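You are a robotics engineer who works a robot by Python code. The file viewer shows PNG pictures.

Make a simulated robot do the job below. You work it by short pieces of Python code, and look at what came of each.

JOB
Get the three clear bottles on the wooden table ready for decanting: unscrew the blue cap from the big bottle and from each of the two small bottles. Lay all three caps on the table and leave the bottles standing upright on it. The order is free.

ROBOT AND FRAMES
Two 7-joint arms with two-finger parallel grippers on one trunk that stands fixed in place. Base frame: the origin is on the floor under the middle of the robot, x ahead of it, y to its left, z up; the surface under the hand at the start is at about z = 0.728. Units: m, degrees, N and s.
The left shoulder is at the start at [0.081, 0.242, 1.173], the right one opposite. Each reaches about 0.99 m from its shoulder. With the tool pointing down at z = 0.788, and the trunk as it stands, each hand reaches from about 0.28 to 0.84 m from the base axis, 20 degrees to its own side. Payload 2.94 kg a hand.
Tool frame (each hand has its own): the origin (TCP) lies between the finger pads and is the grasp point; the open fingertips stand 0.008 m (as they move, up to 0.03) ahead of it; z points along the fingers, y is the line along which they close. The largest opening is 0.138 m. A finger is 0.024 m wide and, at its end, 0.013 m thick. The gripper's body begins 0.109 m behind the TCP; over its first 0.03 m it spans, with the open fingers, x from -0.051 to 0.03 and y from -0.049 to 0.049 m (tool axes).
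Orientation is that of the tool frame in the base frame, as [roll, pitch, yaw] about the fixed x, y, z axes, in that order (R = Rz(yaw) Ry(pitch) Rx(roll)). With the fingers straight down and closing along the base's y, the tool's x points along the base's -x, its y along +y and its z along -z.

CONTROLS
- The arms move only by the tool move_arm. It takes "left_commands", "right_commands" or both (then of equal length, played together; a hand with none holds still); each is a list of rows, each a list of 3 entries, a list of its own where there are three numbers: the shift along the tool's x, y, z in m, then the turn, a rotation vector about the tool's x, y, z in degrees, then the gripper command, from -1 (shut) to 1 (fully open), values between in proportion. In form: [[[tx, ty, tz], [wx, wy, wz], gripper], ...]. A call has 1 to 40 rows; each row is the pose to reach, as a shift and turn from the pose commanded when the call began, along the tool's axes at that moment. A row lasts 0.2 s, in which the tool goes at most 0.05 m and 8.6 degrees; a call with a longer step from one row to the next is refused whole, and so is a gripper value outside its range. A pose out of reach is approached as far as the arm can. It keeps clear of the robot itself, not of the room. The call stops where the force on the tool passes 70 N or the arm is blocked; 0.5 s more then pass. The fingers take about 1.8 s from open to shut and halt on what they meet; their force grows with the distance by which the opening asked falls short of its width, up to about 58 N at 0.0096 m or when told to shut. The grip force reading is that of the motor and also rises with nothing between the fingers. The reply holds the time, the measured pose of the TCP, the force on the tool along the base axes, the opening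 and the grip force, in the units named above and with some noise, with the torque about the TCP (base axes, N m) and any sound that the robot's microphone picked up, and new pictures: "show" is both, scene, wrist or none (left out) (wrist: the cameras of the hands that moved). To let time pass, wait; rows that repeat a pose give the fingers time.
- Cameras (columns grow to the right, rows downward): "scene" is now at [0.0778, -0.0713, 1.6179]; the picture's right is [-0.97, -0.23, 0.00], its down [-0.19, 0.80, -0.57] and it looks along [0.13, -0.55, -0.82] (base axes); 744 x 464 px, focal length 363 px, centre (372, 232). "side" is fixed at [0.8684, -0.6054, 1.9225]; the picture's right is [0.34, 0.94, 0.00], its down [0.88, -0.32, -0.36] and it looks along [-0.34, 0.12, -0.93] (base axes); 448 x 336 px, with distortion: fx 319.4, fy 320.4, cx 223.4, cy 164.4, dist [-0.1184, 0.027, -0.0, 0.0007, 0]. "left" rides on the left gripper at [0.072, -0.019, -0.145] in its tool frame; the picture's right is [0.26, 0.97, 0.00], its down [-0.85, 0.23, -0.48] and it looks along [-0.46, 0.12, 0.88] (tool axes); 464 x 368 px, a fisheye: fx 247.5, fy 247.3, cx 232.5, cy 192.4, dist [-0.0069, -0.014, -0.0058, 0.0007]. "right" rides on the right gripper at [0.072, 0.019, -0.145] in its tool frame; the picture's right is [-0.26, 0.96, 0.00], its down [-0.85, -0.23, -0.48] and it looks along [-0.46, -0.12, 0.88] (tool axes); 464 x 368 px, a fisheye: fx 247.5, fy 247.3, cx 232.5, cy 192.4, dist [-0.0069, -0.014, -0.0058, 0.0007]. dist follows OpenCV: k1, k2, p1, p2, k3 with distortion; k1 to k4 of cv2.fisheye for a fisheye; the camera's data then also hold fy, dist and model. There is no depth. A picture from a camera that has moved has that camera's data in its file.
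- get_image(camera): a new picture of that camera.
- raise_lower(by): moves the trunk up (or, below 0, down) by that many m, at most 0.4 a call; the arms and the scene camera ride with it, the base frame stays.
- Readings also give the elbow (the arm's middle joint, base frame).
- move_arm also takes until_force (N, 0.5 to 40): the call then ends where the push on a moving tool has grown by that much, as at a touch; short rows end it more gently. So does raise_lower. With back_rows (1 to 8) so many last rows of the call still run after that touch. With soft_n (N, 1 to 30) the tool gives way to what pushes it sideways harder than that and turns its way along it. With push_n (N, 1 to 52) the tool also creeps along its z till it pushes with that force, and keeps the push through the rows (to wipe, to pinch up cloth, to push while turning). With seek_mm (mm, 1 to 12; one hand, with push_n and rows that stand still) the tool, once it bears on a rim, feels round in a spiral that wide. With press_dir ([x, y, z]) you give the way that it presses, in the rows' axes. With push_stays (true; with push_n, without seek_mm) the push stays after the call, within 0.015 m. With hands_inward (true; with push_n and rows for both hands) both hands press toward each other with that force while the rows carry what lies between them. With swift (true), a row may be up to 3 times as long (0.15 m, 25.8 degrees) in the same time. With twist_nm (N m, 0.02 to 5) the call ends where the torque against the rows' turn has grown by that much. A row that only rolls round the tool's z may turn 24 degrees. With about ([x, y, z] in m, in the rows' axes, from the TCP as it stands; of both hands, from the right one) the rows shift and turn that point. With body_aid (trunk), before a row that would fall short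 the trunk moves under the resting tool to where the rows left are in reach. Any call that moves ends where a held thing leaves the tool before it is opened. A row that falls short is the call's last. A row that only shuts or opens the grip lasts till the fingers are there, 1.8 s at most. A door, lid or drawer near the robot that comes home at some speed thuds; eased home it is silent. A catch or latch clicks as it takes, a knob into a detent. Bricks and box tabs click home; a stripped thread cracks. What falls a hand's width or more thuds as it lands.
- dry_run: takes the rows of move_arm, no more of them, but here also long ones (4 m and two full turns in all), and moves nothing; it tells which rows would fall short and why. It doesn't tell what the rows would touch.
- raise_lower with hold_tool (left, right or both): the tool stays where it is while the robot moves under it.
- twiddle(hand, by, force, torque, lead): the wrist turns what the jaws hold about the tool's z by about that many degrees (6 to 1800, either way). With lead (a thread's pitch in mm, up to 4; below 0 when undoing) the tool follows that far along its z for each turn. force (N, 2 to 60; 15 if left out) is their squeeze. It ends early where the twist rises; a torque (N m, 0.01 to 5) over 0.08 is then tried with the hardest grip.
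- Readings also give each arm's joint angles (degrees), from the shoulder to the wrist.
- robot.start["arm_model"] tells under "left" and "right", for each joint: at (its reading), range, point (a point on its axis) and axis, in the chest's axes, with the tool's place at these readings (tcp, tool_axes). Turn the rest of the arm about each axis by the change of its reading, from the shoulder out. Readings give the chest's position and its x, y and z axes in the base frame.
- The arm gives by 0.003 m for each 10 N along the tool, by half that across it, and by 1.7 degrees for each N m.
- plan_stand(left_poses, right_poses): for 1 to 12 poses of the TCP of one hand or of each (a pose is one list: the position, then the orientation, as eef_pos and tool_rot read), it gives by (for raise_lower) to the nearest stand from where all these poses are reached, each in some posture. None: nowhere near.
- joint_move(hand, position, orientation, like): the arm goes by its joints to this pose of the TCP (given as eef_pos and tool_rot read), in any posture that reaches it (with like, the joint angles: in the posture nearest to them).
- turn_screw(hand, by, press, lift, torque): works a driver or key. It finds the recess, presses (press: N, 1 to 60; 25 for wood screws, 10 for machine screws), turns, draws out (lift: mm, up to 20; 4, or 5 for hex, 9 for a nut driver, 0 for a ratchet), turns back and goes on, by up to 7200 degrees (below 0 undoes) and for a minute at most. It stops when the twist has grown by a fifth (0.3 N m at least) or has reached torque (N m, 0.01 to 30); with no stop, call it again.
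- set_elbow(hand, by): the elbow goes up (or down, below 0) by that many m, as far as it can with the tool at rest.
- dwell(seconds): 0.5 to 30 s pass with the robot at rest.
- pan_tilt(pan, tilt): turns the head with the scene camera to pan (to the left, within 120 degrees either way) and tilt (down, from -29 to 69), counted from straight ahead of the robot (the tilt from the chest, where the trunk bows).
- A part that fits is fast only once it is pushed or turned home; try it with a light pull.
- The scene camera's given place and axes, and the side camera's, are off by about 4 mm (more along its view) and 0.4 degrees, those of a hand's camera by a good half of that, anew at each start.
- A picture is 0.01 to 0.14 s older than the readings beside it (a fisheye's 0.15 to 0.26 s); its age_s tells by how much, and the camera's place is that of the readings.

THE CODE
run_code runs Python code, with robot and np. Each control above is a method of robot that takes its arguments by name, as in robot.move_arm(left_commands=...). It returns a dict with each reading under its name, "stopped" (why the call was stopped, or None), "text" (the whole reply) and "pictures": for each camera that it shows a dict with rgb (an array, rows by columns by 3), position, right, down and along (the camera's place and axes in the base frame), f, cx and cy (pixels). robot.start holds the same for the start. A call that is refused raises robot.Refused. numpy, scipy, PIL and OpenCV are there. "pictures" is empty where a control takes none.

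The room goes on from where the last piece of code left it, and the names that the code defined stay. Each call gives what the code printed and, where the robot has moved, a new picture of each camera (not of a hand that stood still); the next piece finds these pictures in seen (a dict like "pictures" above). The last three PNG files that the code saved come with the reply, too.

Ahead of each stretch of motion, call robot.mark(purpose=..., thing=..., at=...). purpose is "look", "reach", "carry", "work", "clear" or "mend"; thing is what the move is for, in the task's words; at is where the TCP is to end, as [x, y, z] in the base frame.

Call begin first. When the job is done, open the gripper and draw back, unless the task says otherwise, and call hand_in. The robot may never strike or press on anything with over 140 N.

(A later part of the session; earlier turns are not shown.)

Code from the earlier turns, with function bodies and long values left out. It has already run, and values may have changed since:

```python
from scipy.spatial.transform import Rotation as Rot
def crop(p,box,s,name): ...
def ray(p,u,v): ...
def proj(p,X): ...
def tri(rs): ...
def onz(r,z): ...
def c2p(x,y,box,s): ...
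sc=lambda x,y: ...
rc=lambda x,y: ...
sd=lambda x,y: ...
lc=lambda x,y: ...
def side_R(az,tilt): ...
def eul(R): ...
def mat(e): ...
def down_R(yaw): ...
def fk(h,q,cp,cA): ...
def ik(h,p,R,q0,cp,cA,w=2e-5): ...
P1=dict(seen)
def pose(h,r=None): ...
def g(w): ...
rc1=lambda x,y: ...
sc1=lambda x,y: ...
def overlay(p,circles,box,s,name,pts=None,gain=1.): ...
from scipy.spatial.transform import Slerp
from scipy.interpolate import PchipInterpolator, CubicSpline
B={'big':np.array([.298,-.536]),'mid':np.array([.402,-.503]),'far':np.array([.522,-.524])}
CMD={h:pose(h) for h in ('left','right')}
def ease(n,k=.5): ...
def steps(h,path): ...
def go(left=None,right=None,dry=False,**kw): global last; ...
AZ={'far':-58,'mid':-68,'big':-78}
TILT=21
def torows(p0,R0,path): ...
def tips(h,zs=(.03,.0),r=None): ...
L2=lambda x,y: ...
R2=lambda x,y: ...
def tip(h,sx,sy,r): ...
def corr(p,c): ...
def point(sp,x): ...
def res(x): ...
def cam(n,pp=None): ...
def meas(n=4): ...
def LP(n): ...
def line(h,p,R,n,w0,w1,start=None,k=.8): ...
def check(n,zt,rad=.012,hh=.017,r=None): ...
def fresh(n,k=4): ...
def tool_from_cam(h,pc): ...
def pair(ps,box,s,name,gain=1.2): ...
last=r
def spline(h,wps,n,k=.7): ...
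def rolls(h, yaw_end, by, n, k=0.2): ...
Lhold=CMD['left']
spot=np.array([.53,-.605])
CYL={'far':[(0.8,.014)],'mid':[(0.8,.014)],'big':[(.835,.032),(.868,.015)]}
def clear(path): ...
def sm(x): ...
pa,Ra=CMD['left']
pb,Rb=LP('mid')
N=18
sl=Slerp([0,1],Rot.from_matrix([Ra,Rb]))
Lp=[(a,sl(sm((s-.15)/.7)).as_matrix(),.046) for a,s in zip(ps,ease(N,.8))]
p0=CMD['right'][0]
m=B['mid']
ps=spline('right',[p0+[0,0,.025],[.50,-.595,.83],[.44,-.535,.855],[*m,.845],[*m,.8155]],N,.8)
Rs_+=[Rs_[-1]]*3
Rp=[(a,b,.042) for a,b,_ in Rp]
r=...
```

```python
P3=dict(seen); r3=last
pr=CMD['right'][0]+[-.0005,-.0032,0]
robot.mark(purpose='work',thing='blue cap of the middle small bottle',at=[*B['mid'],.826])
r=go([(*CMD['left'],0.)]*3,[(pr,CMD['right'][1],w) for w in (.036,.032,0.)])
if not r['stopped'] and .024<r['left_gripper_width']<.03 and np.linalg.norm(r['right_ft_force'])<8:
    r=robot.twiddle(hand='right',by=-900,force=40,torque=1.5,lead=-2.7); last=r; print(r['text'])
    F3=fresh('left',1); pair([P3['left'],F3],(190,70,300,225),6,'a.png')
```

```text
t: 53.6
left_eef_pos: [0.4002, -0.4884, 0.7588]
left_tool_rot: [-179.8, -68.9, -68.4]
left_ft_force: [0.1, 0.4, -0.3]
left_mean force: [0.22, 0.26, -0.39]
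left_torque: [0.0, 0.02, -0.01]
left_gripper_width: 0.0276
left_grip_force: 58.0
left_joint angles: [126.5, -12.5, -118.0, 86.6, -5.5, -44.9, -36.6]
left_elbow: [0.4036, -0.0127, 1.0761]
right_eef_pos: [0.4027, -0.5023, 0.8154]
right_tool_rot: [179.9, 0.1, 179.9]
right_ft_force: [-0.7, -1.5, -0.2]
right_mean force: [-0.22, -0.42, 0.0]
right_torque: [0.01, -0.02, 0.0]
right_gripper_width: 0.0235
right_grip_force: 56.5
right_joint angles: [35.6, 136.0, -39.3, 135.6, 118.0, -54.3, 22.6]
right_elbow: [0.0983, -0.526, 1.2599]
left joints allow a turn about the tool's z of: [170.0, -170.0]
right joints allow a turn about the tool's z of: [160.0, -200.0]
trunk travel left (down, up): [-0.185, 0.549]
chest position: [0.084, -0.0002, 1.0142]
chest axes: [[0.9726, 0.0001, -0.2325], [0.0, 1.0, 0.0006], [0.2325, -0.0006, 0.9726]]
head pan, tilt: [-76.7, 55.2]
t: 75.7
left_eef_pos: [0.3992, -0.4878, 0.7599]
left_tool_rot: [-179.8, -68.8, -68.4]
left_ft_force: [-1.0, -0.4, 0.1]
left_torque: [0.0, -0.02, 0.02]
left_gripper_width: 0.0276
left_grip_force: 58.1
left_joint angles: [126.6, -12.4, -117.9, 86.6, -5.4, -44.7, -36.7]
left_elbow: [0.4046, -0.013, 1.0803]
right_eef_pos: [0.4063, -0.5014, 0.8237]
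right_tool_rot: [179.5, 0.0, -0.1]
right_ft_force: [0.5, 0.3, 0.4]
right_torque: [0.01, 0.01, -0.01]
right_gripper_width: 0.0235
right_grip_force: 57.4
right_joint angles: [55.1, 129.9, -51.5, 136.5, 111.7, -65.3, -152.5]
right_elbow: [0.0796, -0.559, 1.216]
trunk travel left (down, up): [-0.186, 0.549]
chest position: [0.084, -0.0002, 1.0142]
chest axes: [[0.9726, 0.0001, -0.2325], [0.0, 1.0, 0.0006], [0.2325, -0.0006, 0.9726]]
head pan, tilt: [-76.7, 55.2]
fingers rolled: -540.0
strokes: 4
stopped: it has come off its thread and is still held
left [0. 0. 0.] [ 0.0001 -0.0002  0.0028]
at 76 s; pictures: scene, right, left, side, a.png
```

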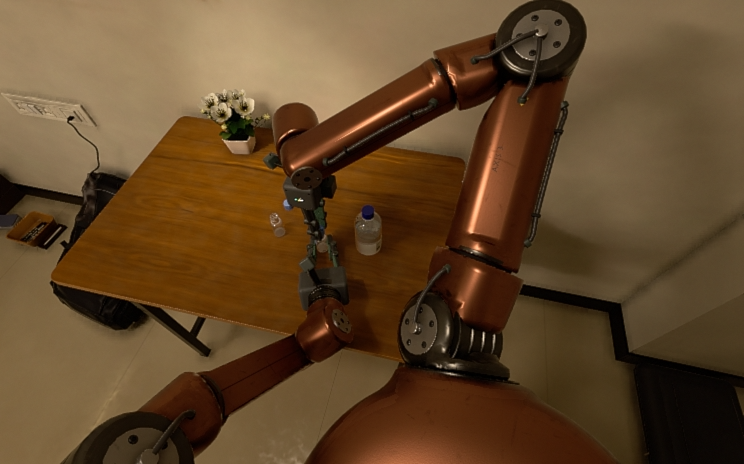

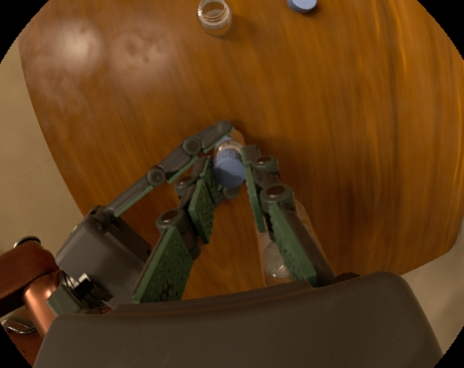

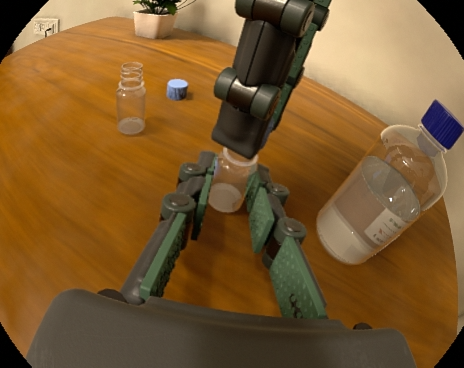

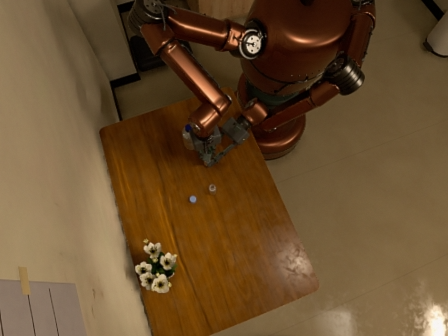

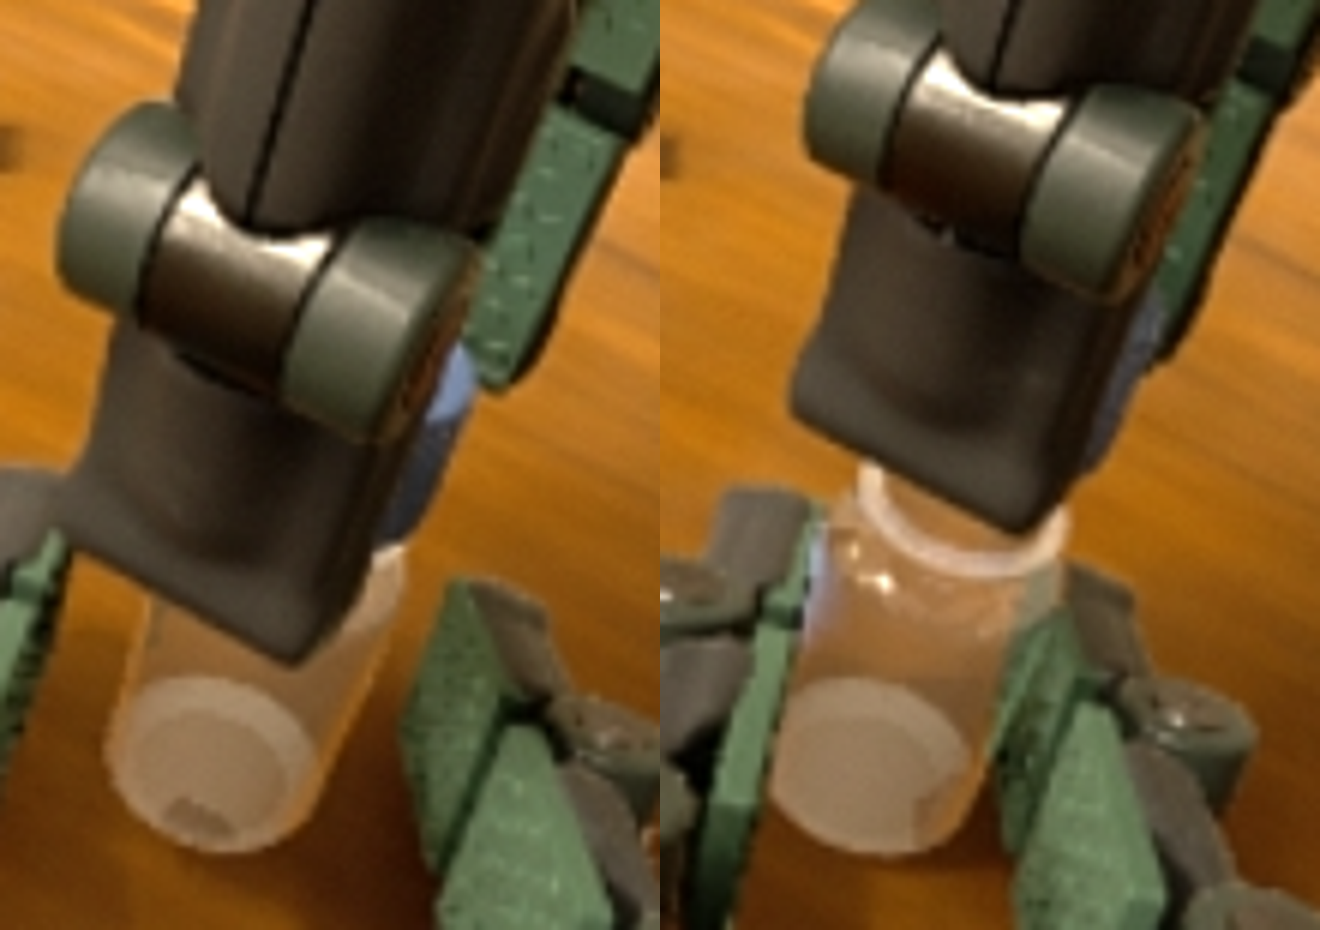

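```python
P4=dict(seen)
CMD['right']=pose('right'); Lhold=CMD['left']
p0=CMD['right'][0]; spot=np.array([.44,-.60])
N=12
ps=spline('right',[p0+[0,0,.023],[p0[0]+.01,-.535,.851],[spot[0]-.003,-.591,.818],[*spot,.787],[*spot,.768]],N)
Rp=[(a,b,0.) for a,b in zip(ps,rolls('right',-80,-80,N))]
Lp=line('left',Lhold[0]+[0,0,-.002],Lhold[1],N,0,0)
print(clear([(a,b,.024) for a,b,_ in Rp]))
robot.mark(purpose='carry',thing='blue cap of the middle small bottle',at=[*spot,.760])
r=go(Lp,Rp)
if not r['stopped']:
    r=go(right=line('right',np.array([*spot,.755]),down_R(-80),4,0,0,k=0),until_force=2.5)
for up in (0,.03,.05,.07,.1):
    f=up/.14; c=np.array([.0843-.0473*f,0,1.014+up]); A=Rot.from_euler('y',13.5-7.6*f,degrees=True).as_matrix().T
    qq,e=ik('right',np.array([*B['big'],.885]),down_R(180),np.array([55,135,-55,136,115,-65,15.]),c,A)
    pp,RR=LP('big'); ql,el=ik('left',pp,RR,np.array(last['left_joint angles']),c,A)
    print(up,qq.round(0),round(e,4),ql.round(0),round(el,4))
cs=[(*B['big'],z,rr) for z,rr in ((.867,.0135),(.853,.0135),(.82,.031),(.775,.031),(.73,.031))]
overlay(cam('right',P3),cs,(40,0,210,110),6,'a.png',None,1.6)
overlay(cam('left',P3),cs,(300,85,464,275),5,'b.png',None,1.2)
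```

```text
{'table': 0.0107, 'far': 0.063, 'mid': 0.0035, 'big': 0.056}
t: 78.7
left_eef_pos: [0.3979, -0.4891, 0.7583]
left_tool_rot: [-179.8, -68.8, -68.3]
left_ft_force: [0.3, -0.7, 1.2]
left_torque: [-0.03, -0.01, 0.01]
left_gripper_width: 0.0276
left_grip_force: 57.9
left_joint angles: [126.4, -12.5, -118.0, 86.4, -5.5, -44.8, -36.7]
left_elbow: [0.405, -0.0094, 1.0783]
right_eef_pos: [0.4395, -0.6002, 0.7701]
right_tool_rot: [179.8, -0.1, -79.9]
right_ft_force: [-0.6, 0.0, 0.2]
right_torque: [-0.02, -0.02, 0.01]
right_gripper_width: 0.0235
right_grip_force: 57.9
right_joint angles: [43.2, 122.8, -52.8, 119.0, 109.8, -60.1, -86.5]
right_elbow: [0.1245, -0.5781, 1.1897]
left joints allow a turn about the tool's z of: [170.0, -170.0]
right joints allow a turn about the tool's z of: [280.0, -80.0]
trunk travel left (down, up): [-0.186, 0.549]
chest position: [0.0839, -0.0002, 1.0142]
chest axes: [[0.9726, 0.0001, -0.2324], [0.0, 1.0, 0.0006], [0.2324, -0.0006, 0.9726]]
head pan, tilt: [-76.7, 55.2]
t: 80.1
left_eef_pos: [0.3978, -0.489, 0.7583]
left_tool_rot: [-179.7, -68.8, -68.4]
left_ft_force: [-1.2, -0.7, -0.1]
left_torque: [0.02, 0.02, 0.02]
left_gripper_width: 0.0276
left_grip_force: 57.8
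left_joint angles: [126.4, -12.5, -118.0, 86.5, -5.5, -44.8, -36.7]
left_elbow: [0.405, -0.0094, 1.0783]
right_eef_pos: [0.4383, -0.6011, 0.7618]
right_tool_rot: [179.8, 0.0, -79.9]
right_ft_force: [-1.5, -0.2, -0.1]
right_torque: [-0.01, 0.04, 0.02]
right_gripper_width: 0.0235
right_grip_force: 57.7
right_joint angles: [42.7, 122.2, -53.1, 119.0, 109.0, -59.2, -86.2]
right_elbow: [0.122, -0.5766, 1.1883]
right joints allow a turn about the tool's z of: [260.0, -80.0]
trunk travel left (down, up): [-0.186, 0.549]
chest position: [0.084, -0.0002, 1.0142]
chest axes: [[0.9726, 0.0001, -0.2325], [0.0, 1.0, 0.0005], [0.2325, -0.0005, 0.9726]]
head pan, tilt: [-76.7, 55.2]
stopped in row 4 (right hand): the force on the tool changed by as much as was asked; the commanded pose now lies on the row's line, as far along as the tool got
0 [ 90. 147. -74. 141. 116. -83.  15.] 0.0001 [ 130.  -17. -112.   86.   -7.  -41.  -39.] 0.0
0.03 [ 65. 147. -65. 142. 118. -65.  12.] 0.0 [ 125.  -19. -115.   82.  -11.  -41.  -37.] 0.0
0.05 [ 57. 145. -64. 142. 117. -59.  12.] 0.0 [ 121.  -21. -117.   79.  -13.  -40.  -35.] 0.0
0.07 [ 54. 142. -65. 142. 113. -56.  15.] 0.0 [ 118.  -22. -119.   76.  -16.  -39.  -34.] 0.0
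0.1 [ 50. 138. -67. 142. 107. -53.  19.] 0.0 [ 107.  -23. -120.   71.  -20.  -37.  -37.] 0.0
at 80 s; pictures: scene, right, side, a.png, b.png
```

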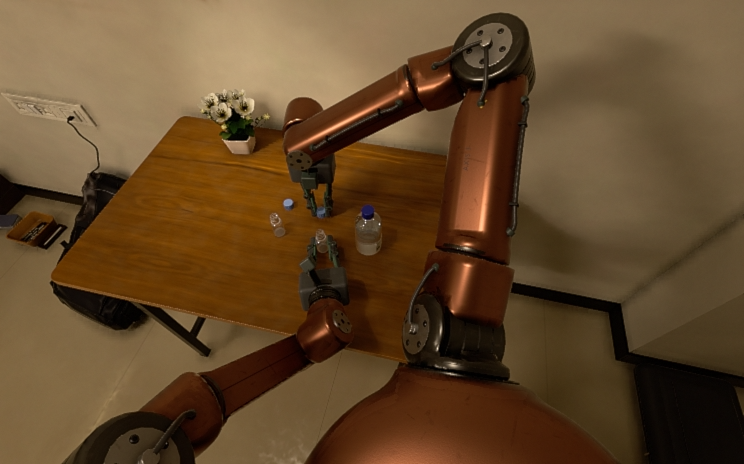

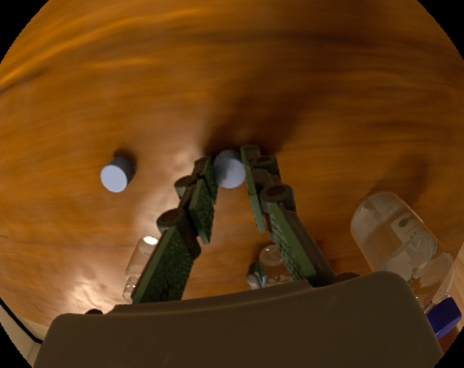

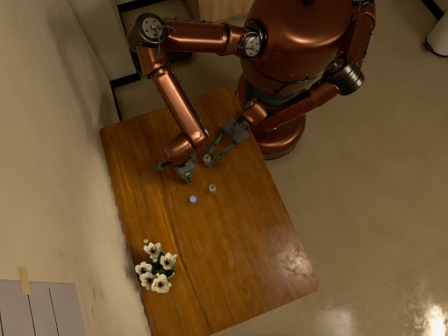

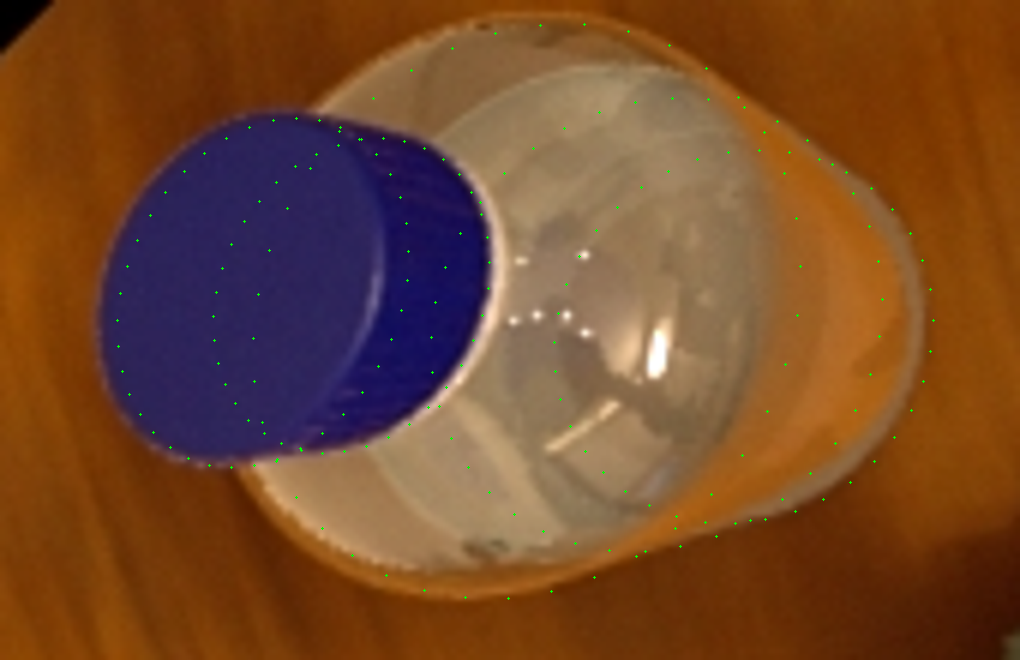

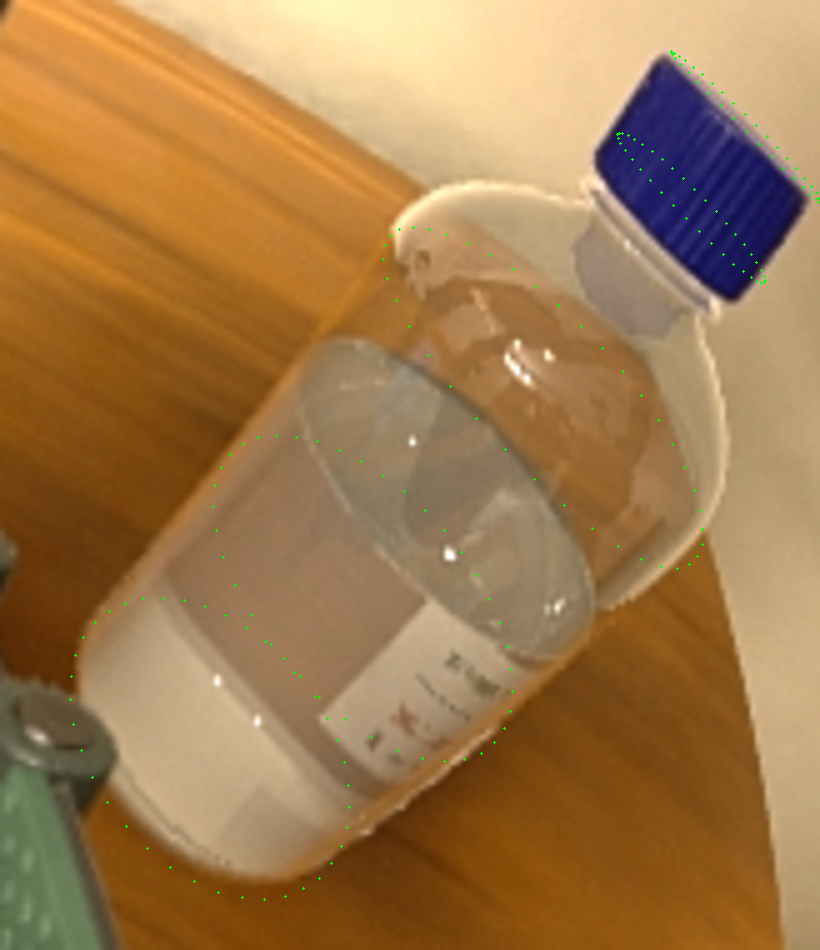

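```python
Xb,e=tri([ray(cam('right',P3),*c2p(241,285,(40,0),6)),ray(cam('left',P3),*c2p(737,126,(300,85),5)),ray(cam('right',P1),*c2p(191,274,(145,50),5))]); print(Xb,e)
B['big']=Xb[:2].copy(); ZB=Xb[2]
CMD['left']=pose('left'); CMD['right']=pose('right')
robot.mark(purpose='clear',thing='middle small bottle and its blue cap',at=(CMD['right'][0]+[0,0,.04]).tolist())
r=go([(*CMD['left'],.052)],[(*CMD['right'],.046)])
if r['left_gripper_width']>.045 and r['right_gripper_width']>.04:
    r=robot.raise_lower(by=.04); last=r; print(r['text'])
CMD['left']=pose('left'); CMD['right']=pose('right')
AZ['big']=-81
pa,Ra=CMD['left']; pb,Rb=LP('big'); pb=pb+[0,0,.008]; N=18
ha=Ra[:,2]*[1,1,0]/np.cos(np.radians(TILT))
ps=spline('left',[pa-.04*ha+[0,0,.005],pa-.072*ha+[-.008,0,.012],[.32,-.425,.815],pb-.082*Rb[:,2]+[.006,0,-.003],pb-.05*Rb[:,2],pb],N,.8)
sl=Slerp([0,1],Rot.from_matrix([Ra,Rb]))
Lp=[(a,sl(sm((s-.15)/.55)).as_matrix(),.052+.036*sm((s-.15)/.3)) for a,s in zip(ps,ease(N,.8))]
p0=CMD['right'][0]; m=B['big']; zg=ZB+.0165
ps=spline('right',[[.42,-.595,.86],[.355,-.565,.917],[*m,zg+.032],[*m,zg]],N,.8)
Rs_=rolls('right',180,-100,15); Rs_+=[Rs_[-1]]*3
Rp=[(a,b,.046) for a,b in zip(ps,Rs_)]
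print(clear(Lp),clear(Lp[5:13]),clear(Rp),clear(Rp[:14])); go(Lp,Rp,dry=True)
```

```text
[ 0.2996 -0.5343  0.8661] [0.0012, 0.0009, 0.0007]
t: 80.9
left_eef_pos: [0.3981, -0.4891, 0.7581]
left_tool_rot: [-179.7, -68.7, -68.3]
left_ft_force: [-0.2, 0.0, 0.1]
left_mean force: [-0.13, -0.02, 0.38]
left_torque: [0.01, 0.01, 0.04]
left_gripper_width: 0.052
left_grip_force: 0.1
left_joint angles: [126.4, -12.5, -118.0, 86.4, -5.5, -44.8, -36.7]
left_elbow: [0.405, -0.0094, 1.0783]
right_eef_pos: [0.4387, -0.601, 0.7616]
right_tool_rot: [179.7, 0.0, -79.9]
right_ft_force: [0.2, -0.6, -1.4]
right_mean force: [0.25, -0.05, 0.08]
right_torque: [-0.02, 0.0, -0.01]
right_gripper_width: 0.0463
right_grip_force: 0.0
right_joint angles: [42.7, 122.2, -53.1, 119.0, 109.0, -59.3, -86.1]
right_elbow: [0.1247, -0.5805, 1.1868]
left joints allow a turn about the tool's z of: [170.0, -170.0]
right joints allow a turn about the tool's z of: [260.0, -80.0]
trunk travel left (down, up): [-0.186, 0.549]
chest position: [0.0841, -0.0003, 1.0142]
chest axes: [[0.9726, 0.0002, -0.2325], [0.0, 1.0, 0.0007], [0.2325, -0.0006, 0.9726]]
head pan, tilt: [-76.7, 55.2]
t: 82.2
left_eef_pos: [0.3998, -0.4885, 0.7982]
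left_tool_rot: [-179.8, -68.8, -68.2]
left_ft_force: [-0.4, -0.3, -0.2]
left_torque: [-0.02, -0.02, 0.0]
left_gripper_width: 0.052
left_grip_force: 0.1
left_joint angles: [107.2, -8.8, -108.2, 85.0, -5.9, -43.7, -59.5]
left_elbow: [0.4248, 0.0327, 1.0416]
right_eef_pos: [0.4406, -0.6004, 0.8014]
right_tool_rot: [179.9, 0.0, -79.8]
right_ft_force: [-0.5, -1.1, 0.6]
right_torque: [-0.06, -0.02, 0.01]
right_gripper_width: 0.0463
right_grip_force: 0.1
right_joint angles: [34.4, 119.1, -45.5, 116.5, 108.5, -61.3, -85.5]
right_elbow: [0.1161, -0.5847, 1.2172]
trunk travel left (down, up): [-0.226, 0.509]
chest position: [0.0679, -0.0005, 1.0555]
chest axes: [[0.982, 0.0001, -0.1888], [0.0, 1.0, 0.0007], [0.1888, -0.0007, 0.982]]
head pan, tilt: [-76.7, 55.2]
{'table': 0.0389, 'far': 0.0669, 'mid': 0.0098, 'big': 0.0108} {'table': 0.0567, 'far': 0.1166, 'mid': 0.0397, 'big': 0.0219} {'table': 0.0506, 'far': 0.0622, 'mid': 0.0615, 'big': 0.008} {'table': 0.0506, 'far': 0.0622, 'mid': 0.0615, 'big': 0.0204}
{'left': (np.float64(0.019435774390285855), np.float64(2.6795095678255083)), 'right': (np.float64(0.023335889211042644), np.float64(7.3450347602709005))}
every row is in reach
at 82 s; pictures: scene, right, left, side
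```

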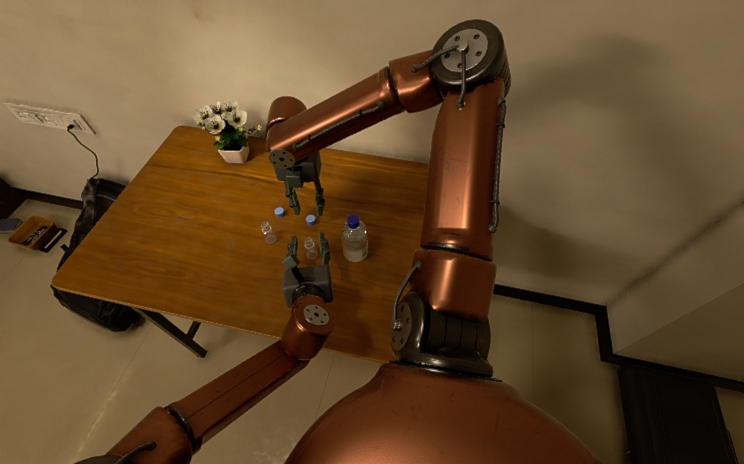

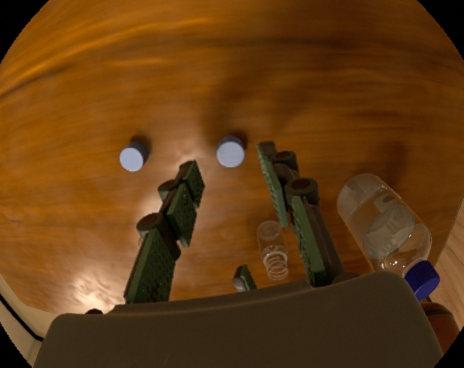

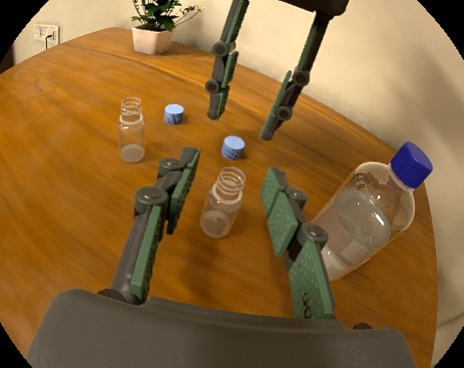

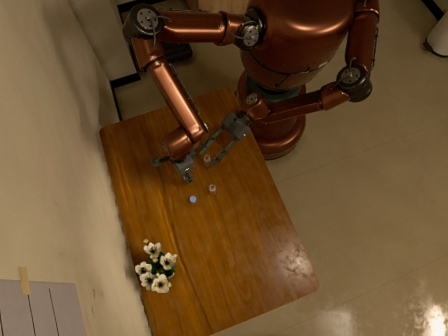

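```python
robot.mark(purpose='reach',thing='big bottle and its blue cap',at=Rp[-1][0].tolist())
r=go(Lp,Rp,show='wrist'); print(pb,eul(Rb),Rp[-1][0])
Q=r['pictures']
cs=[(*B['big'],z,rr) for z,rr in ((ZB,.0135),(ZB-.017,.0135),(.82,.031),(.73,.031))]
overlay(cam('right',Q),cs,(160,90,310,220),7,'a.png',tips('right',(.0275,)),1.6)
overlay(cam('left',Q),cs,(130,0,350,270),4,'b.png',tips('left',(.021,)),1.2)
```

```text
t: 86.2
left_eef_pos: [0.2982, -0.5242, 0.785]
left_tool_rot: [-179.8, -68.9, -80.9]
left_ft_force: [0.0, 0.4, -0.3]
left_torque: [0.0, 0.03, -0.01]
left_gripper_width: 0.0876
left_grip_force: 0.0
left_joint angles: [105.7, -15.3, -107.2, 81.5, -11.9, -36.2, -60.6]
left_elbow: [0.3989, 0.004, 1.0181]
right_eef_pos: [0.2999, -0.5339, 0.8819]
right_tool_rot: [-179.9, -0.2, 180.0]
right_ft_force: [0.5, 0.1, 0.2]
right_torque: [0.04, 0.01, 0.03]
right_gripper_width: 0.0463
right_grip_force: 0.1
right_joint angles: [63.4, 144.7, -66.7, 142.0, 115.4, -63.9, 13.7]
right_elbow: [-0.0334, -0.5177, 1.2785]
left joints allow a turn about the tool's z of: [160.0, -110.0]
right joints allow a turn about the tool's z of: [160.0, -190.0]
trunk travel left (down, up): [-0.226, 0.509]
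chest position: [0.0681, -0.0005, 1.0552]
chest axes: [[0.9819, 0.0001, -0.1892], [0.0, 1.0, 0.0007], [0.1892, -0.0007, 0.9819]]
head pan, tilt: [-76.7, 55.2]
[ 0.2981 -0.5251  0.7866] [180.0, -69.0, -81.0] [ 0.2996 -0.5343  0.8826]
at 86 s; pictures: scene, right, left, side, a.png, b.png
```

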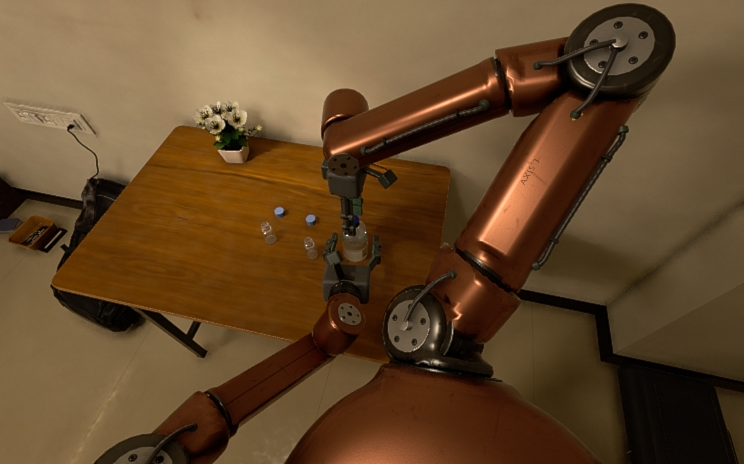

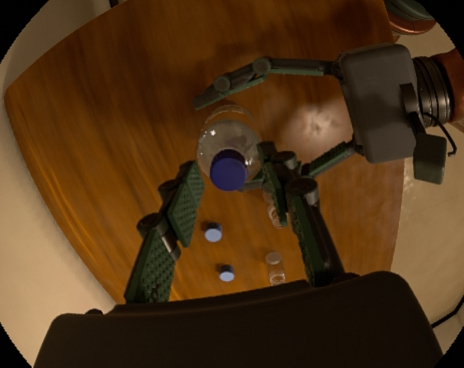

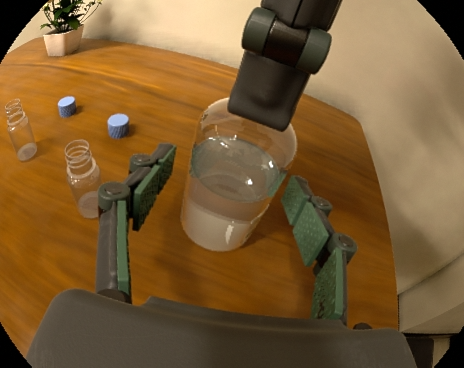

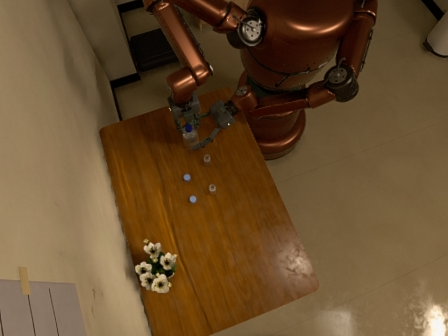

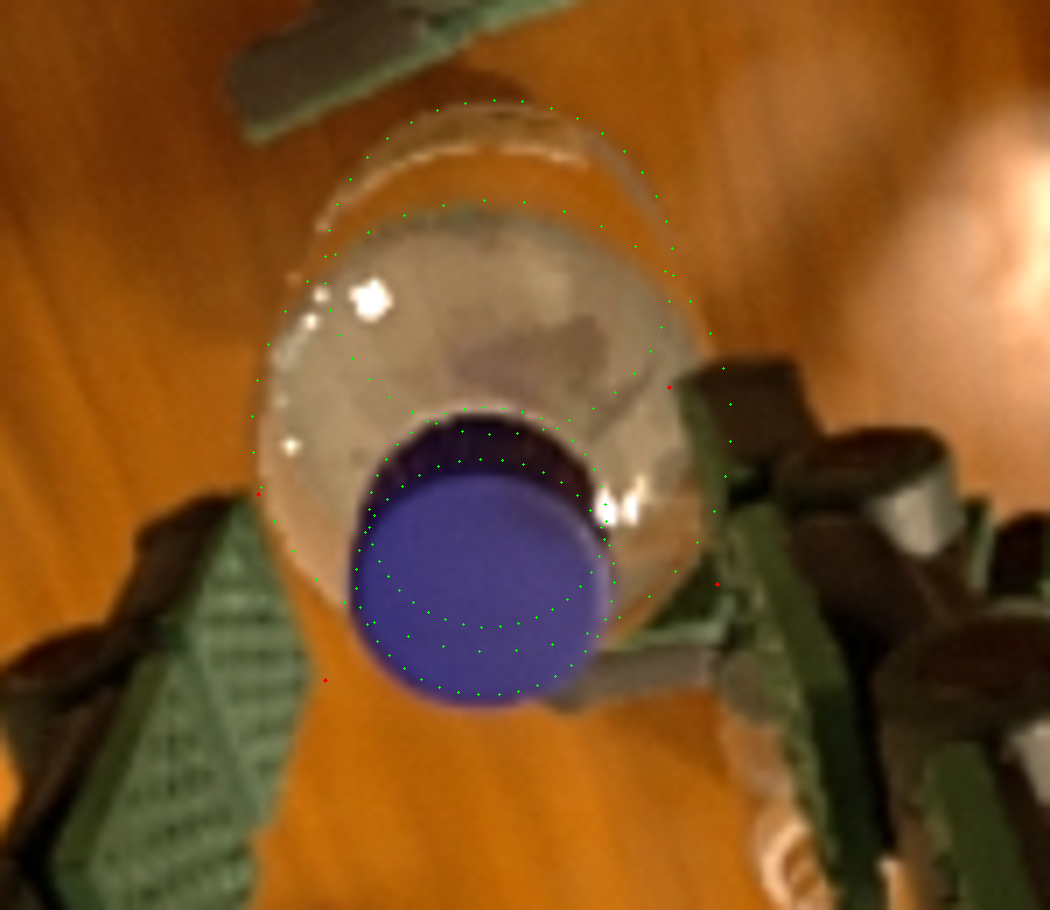

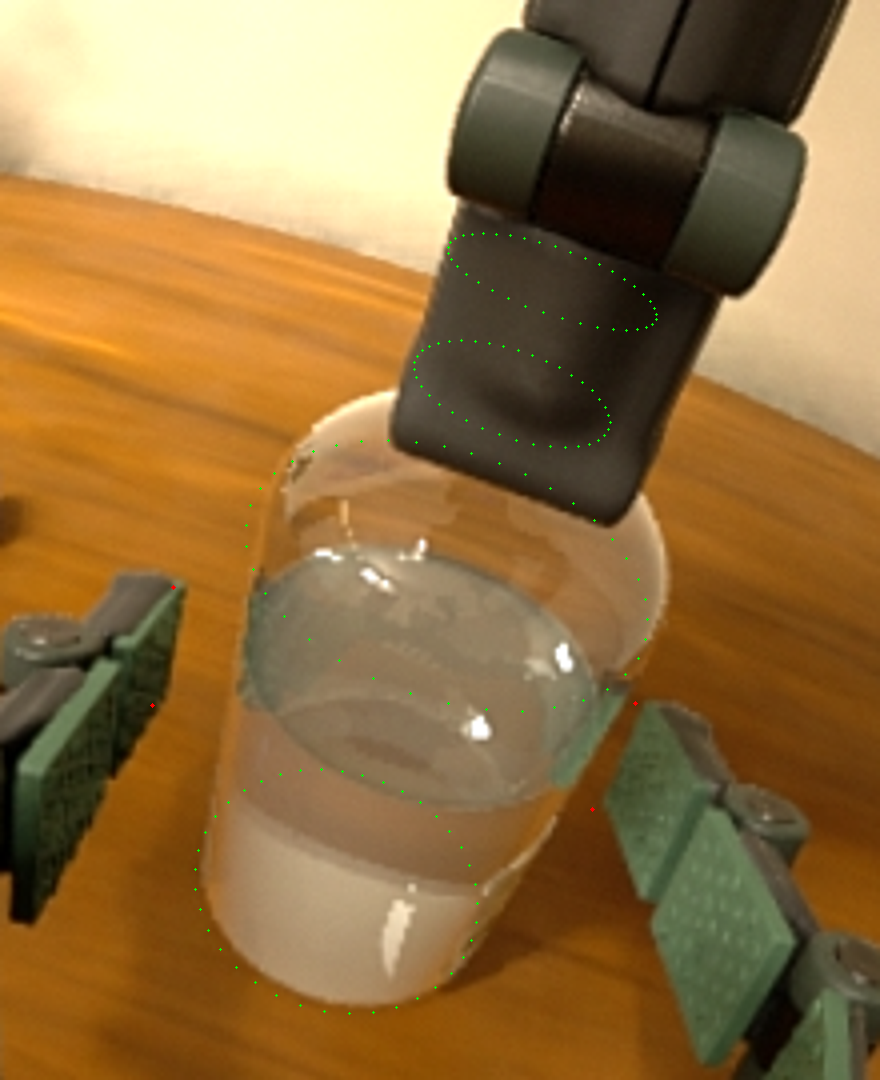

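```python
P5=dict(seen); zL0=last['left_eef_pos'][2]
pr=CMD['right'][0]+[.0007,-.0012,0]
robot.mark(purpose='work',thing='blue cap of the big bottle',at=[*B['big'],.892])
r=go([(*CMD['left'],.052)]*3,[(pr,CMD['right'][1],w) for w in (.040,.036,0.)])
if not r['stopped'] and .055<r['left_gripper_width']<.066 and r['left_grip_force']>25 and np.linalg.norm(r['right_ft_force'])<8:
    r=robot.twiddle(hand='right',by=-900,force=58,torque=2.0,lead=-2.7); last=r; print(r['text'])
    F3=fresh('left',1); pair([P5['left'],F3],(170,10,330,260),4,'a.png')
```

```text
t: 87.6
left_eef_pos: [0.2975, -0.5238, 0.7857]
left_tool_rot: [-180.0, -69.0, -81.3]
left_ft_force: [-0.4, -0.5, 0.4]
left_mean force: [-0.39, -0.21, 0.26]
left_torque: [-0.01, 0.04, 0.01]
left_gripper_width: 0.0609
left_grip_force: 49.4
left_joint angles: [105.6, -15.1, -107.1, 81.5, -12.4, -35.5, -60.6]
left_elbow: [0.4014, 0.0075, 1.0188]
right_eef_pos: [0.299, -0.536, 0.8811]
right_tool_rot: [-180.0, -0.2, 180.0]
right_ft_force: [0.3, 0.7, -0.7]
right_mean force: [0.02, 0.17, 0.03]
right_torque: [0.05, 0.02, 0.0]
right_gripper_width: 0.0267
right_grip_force: 47.4
right_joint angles: [63.4, 144.6, -66.8, 141.8, 115.5, -63.9, 13.5]
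right_elbow: [-0.0334, -0.5177, 1.2785]
left joints allow a turn about the tool's z of: [160.0, -110.0]
right joints allow a turn about the tool's z of: [160.0, -190.0]
trunk travel left (down, up): [-0.226, 0.509]
chest position: [0.0681, -0.0004, 1.0552]
chest axes: [[0.9819, 0.0001, -0.1891], [0.0, 1.0, 0.0006], [0.1891, -0.0005, 0.9819]]
head pan, tilt: [-76.7, 55.2]
t: 107.1
left_eef_pos: [0.2978, -0.5238, 0.7857]
left_tool_rot: [-179.9, -69.0, -81.2]
left_ft_force: [-0.3, -0.3, 2.5]
left_torque: [0.07, 0.05, 0.01]
left_gripper_width: 0.0609
left_grip_force: 48.9
left_joint angles: [105.4, -15.1, -107.1, 81.4, -12.6, -35.6, -60.5]
left_elbow: [0.4002, 0.0036, 1.0191]
right_eef_pos: [0.2999, -0.535, 0.8901]
right_tool_rot: [-179.9, 0.0, -9.9]
right_ft_force: [0.6, 0.1, 0.6]
right_torque: [-0.02, 0.04, 0.01]
right_gripper_width: 0.0267
right_grip_force: 57.9
right_joint angles: [74.1, 143.6, -72.0, 141.6, 113.7, -70.7, -155.0]
right_elbow: [-0.0434, -0.5322, 1.251]
trunk travel left (down, up): [-0.226, 0.508]
chest position: [0.068, -0.0003, 1.0552]
chest axes: [[0.982, 0.0001, -0.1891], [0.0, 1.0, 0.0005], [0.1891, -0.0004, 0.982]]
head pan, tilt: [-76.7, 55.2]
fingers rolled: -530.0
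strokes: 4
stopped: it has come off its thread and is still held
left [0. 0. 0.] [0.0023 0.0008 0.001 ]
at 107 s; pictures: scene, right, left, side, a.png
```

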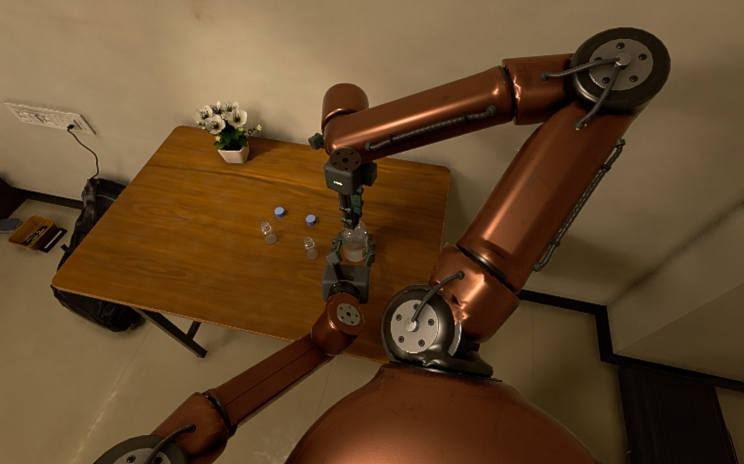

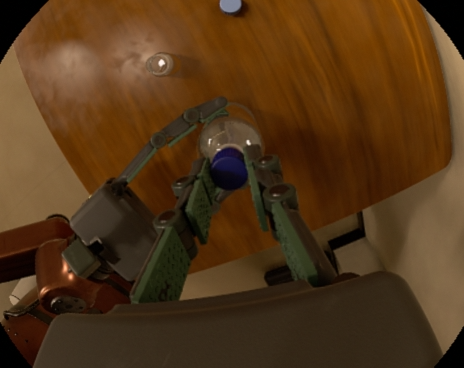

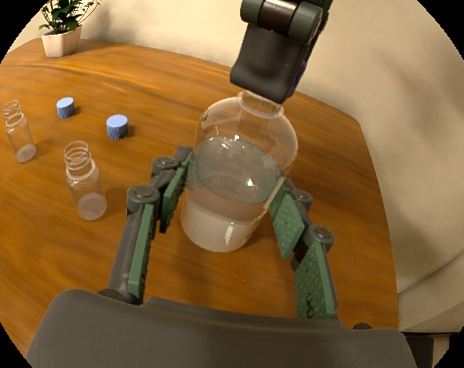

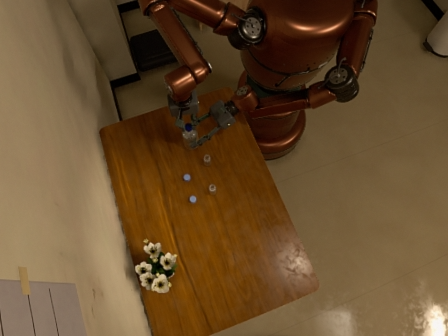

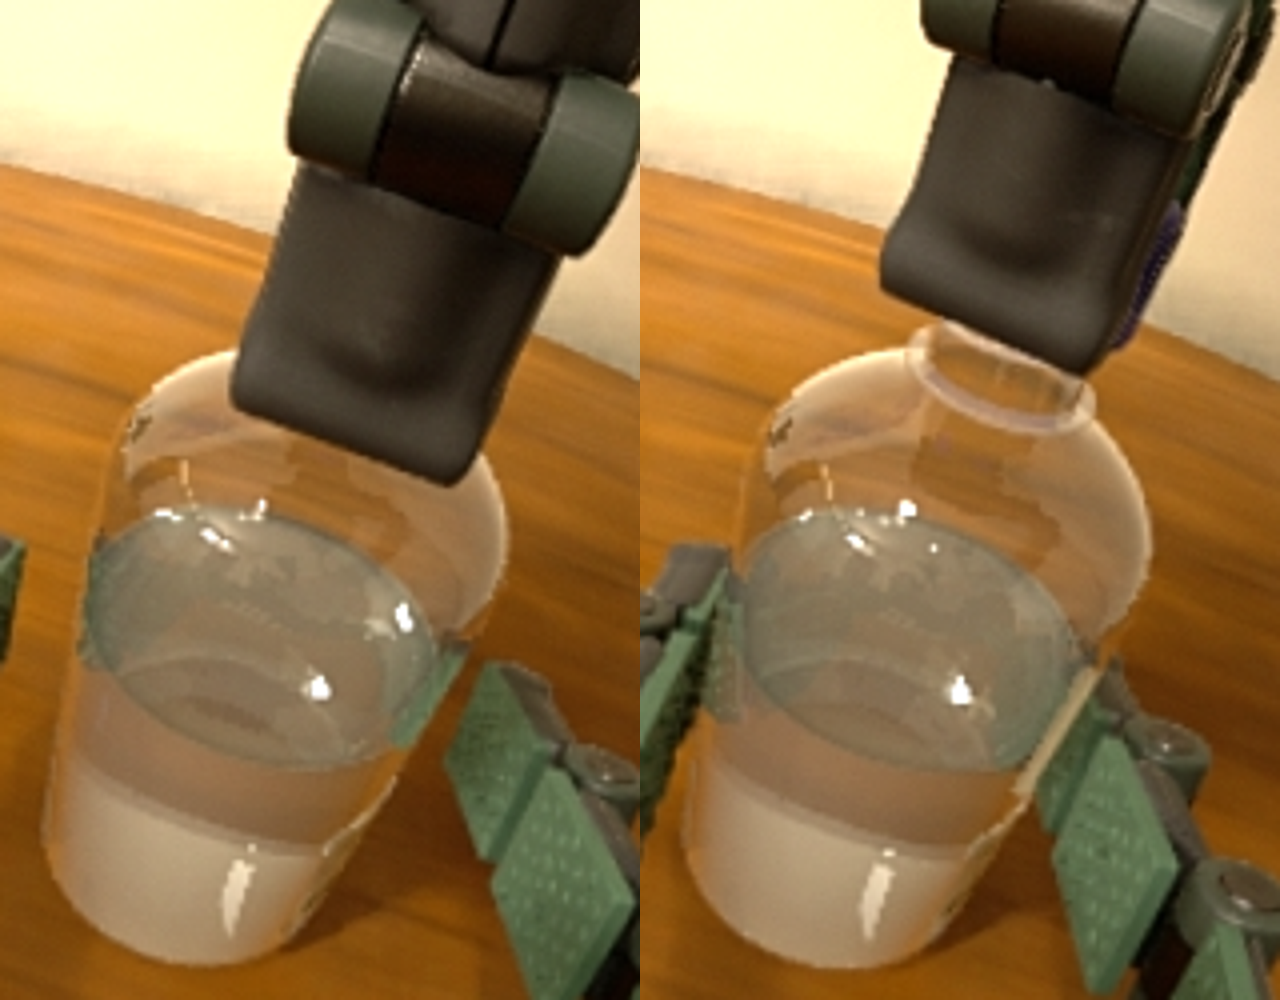

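```python
CMD['right']=pose('right')
p0=CMD['right'][0]; spot=np.array([.355,-.625])
N=15
ps=spline('right',[p0+[0,0,.023],[p0[0]+.018,-.565,.918],[spot[0]-.006,-.615,.875],[*spot,.82],[*spot,.769]],N)
Rp=[(a,b,0.) for a,b in zip(ps,rolls('right',-55,-45,N,.8))]
print(ps); print(clear([(a,b,.027) for a,b,_ in Rp[2:]]),clear([(a,b,.046) for a,b,_ in Rp[6:]])); go(right=Rp,dry=True)
```

```text
[[ 0.2999 -0.535   0.8992]
 [ 0.2999 -0.535   0.9104]
 [ 0.3019 -0.5383  0.9151]
 [ 0.312  -0.5552  0.9176]
 [ 0.3222 -0.572   0.917 ]
 [ 0.3325 -0.5886  0.9081]
 [ 0.3423 -0.6042  0.8929]
 [ 0.3488 -0.6146  0.876 ]
 [ 0.3521 -0.6201  0.8576]
 [ 0.3544 -0.6239  0.8366]
 [ 0.355  -0.625   0.8174]
 [ 0.355  -0.625   0.8008]
 [ 0.355  -0.625   0.7868]
 [ 0.355  -0.625   0.776 ]
 [ 0.355  -0.625   0.769 ]]
{'table': 0.0118, 'far': 0.1452, 'mid': 0.0816, 'big': 0.018} {'table': 0.0134, 'far': 0.1358, 'mid': 0.0747, 'big': 0.0408}
{'right': (np.float64(0.023869570208154132), np.float64(4.2039984753923))}
every row is in reach
at 107 s; pictures: scene, side
```

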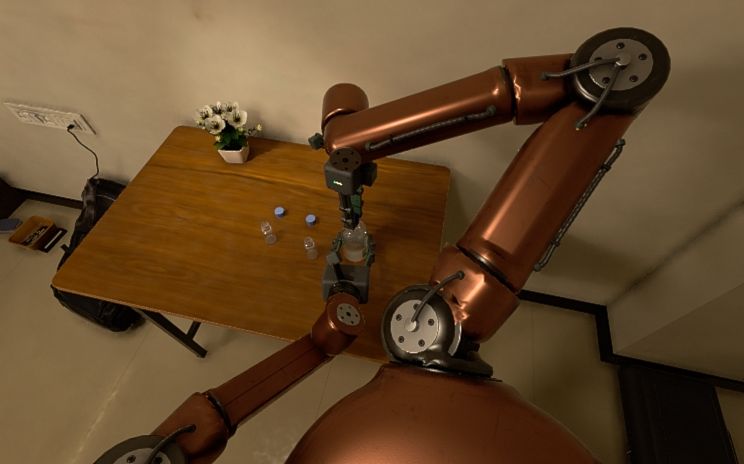

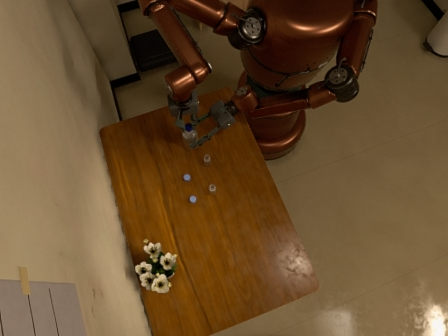

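```python
robot.mark(purpose='carry',thing='blue cap of the big bottle',at=[*spot,.761])
r=go(right=Rp)
if not r['stopped']:
    r=go(right=line('right',np.array([*spot,.755]),down_R(-55),4,0,0,k=0),until_force=2.5)
F4=fresh('left',1); crop(F4,(0,0,464,300),2,'a.png')
```

```text
t: 110.7
left_eef_pos: [0.2978, -0.5238, 0.7857]
left_tool_rot: [180.0, -69.0, -81.2]
left_ft_force: [-0.5, 0.0, 2.2]
left_torque: [0.08, 0.01, 0.01]
left_gripper_width: 0.0609
left_grip_force: 49.1
left_joint angles: [105.4, -15.1, -107.1, 81.4, -12.6, -35.5, -60.5]
left_elbow: [0.4002, 0.0036, 1.0191]
right_eef_pos: [0.3542, -0.6256, 0.768]
right_tool_rot: [179.8, -0.1, -54.8]
right_ft_force: [0.7, -0.2, 0.9]
right_torque: [-0.01, -0.01, -0.01]
right_gripper_width: 0.0267
right_grip_force: 57.9
right_joint angles: [59.1, 126.4, -80.9, 124.3, 102.7, -53.3, -115.1]
right_elbow: [0.0607, -0.5773, 1.2296]
right joints allow a turn about the tool's z of: [290.0, -50.0]
trunk travel left (down, up): [-0.226, 0.508]
chest position: [0.068, -0.0003, 1.0552]
chest axes: [[0.982, 0.0001, -0.1891], [0.0, 1.0, 0.0005], [0.1891, -0.0004, 0.982]]
head pan, tilt: [-76.7, 55.2]
t: 112.1
left_eef_pos: [0.2978, -0.5237, 0.7857]
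left_tool_rot: [-179.9, -69.0, -81.2]
left_ft_force: [-0.3, 0.1, 3.1]
left_torque: [0.06, -0.02, -0.04]
left_gripper_width: 0.0609
left_grip_force: 49.6
left_joint angles: [105.4, -15.1, -107.1, 81.4, -12.6, -35.6, -60.5]
left_elbow: [0.4002, 0.0036, 1.0191]
right_eef_pos: [0.3544, -0.6248, 0.7594]
right_tool_rot: [179.8, -0.1, -54.8]
right_ft_force: [0.4, -0.1, 0.2]
right_torque: [-0.03, -0.01, 0.0]
right_gripper_width: 0.0267
right_grip_force: 58.1
right_joint angles: [58.4, 125.6, -81.4, 124.1, 101.9, -52.2, -114.6]
right_elbow: [0.0664, -0.5817, 1.2211]
right joints allow a turn about the tool's z of: [290.0, -50.0]
trunk travel left (down, up): [-0.226, 0.508]
chest position: [0.068, -0.0002, 1.0551]
chest axes: [[0.982, 0.0001, -0.1891], [0.0, 1.0, 0.0004], [0.1891, -0.0003, 0.982]]
head pan, tilt: [-76.7, 55.2]
stopped in row 4 (right hand): the force on the tool changed by as much as was asked; the commanded pose now lies on the row's line, as far along as the tool got
left [0. 0. 0.] [0.     0.0001 0.    ]
at 112 s; pictures: scene, right, side, a.png
```

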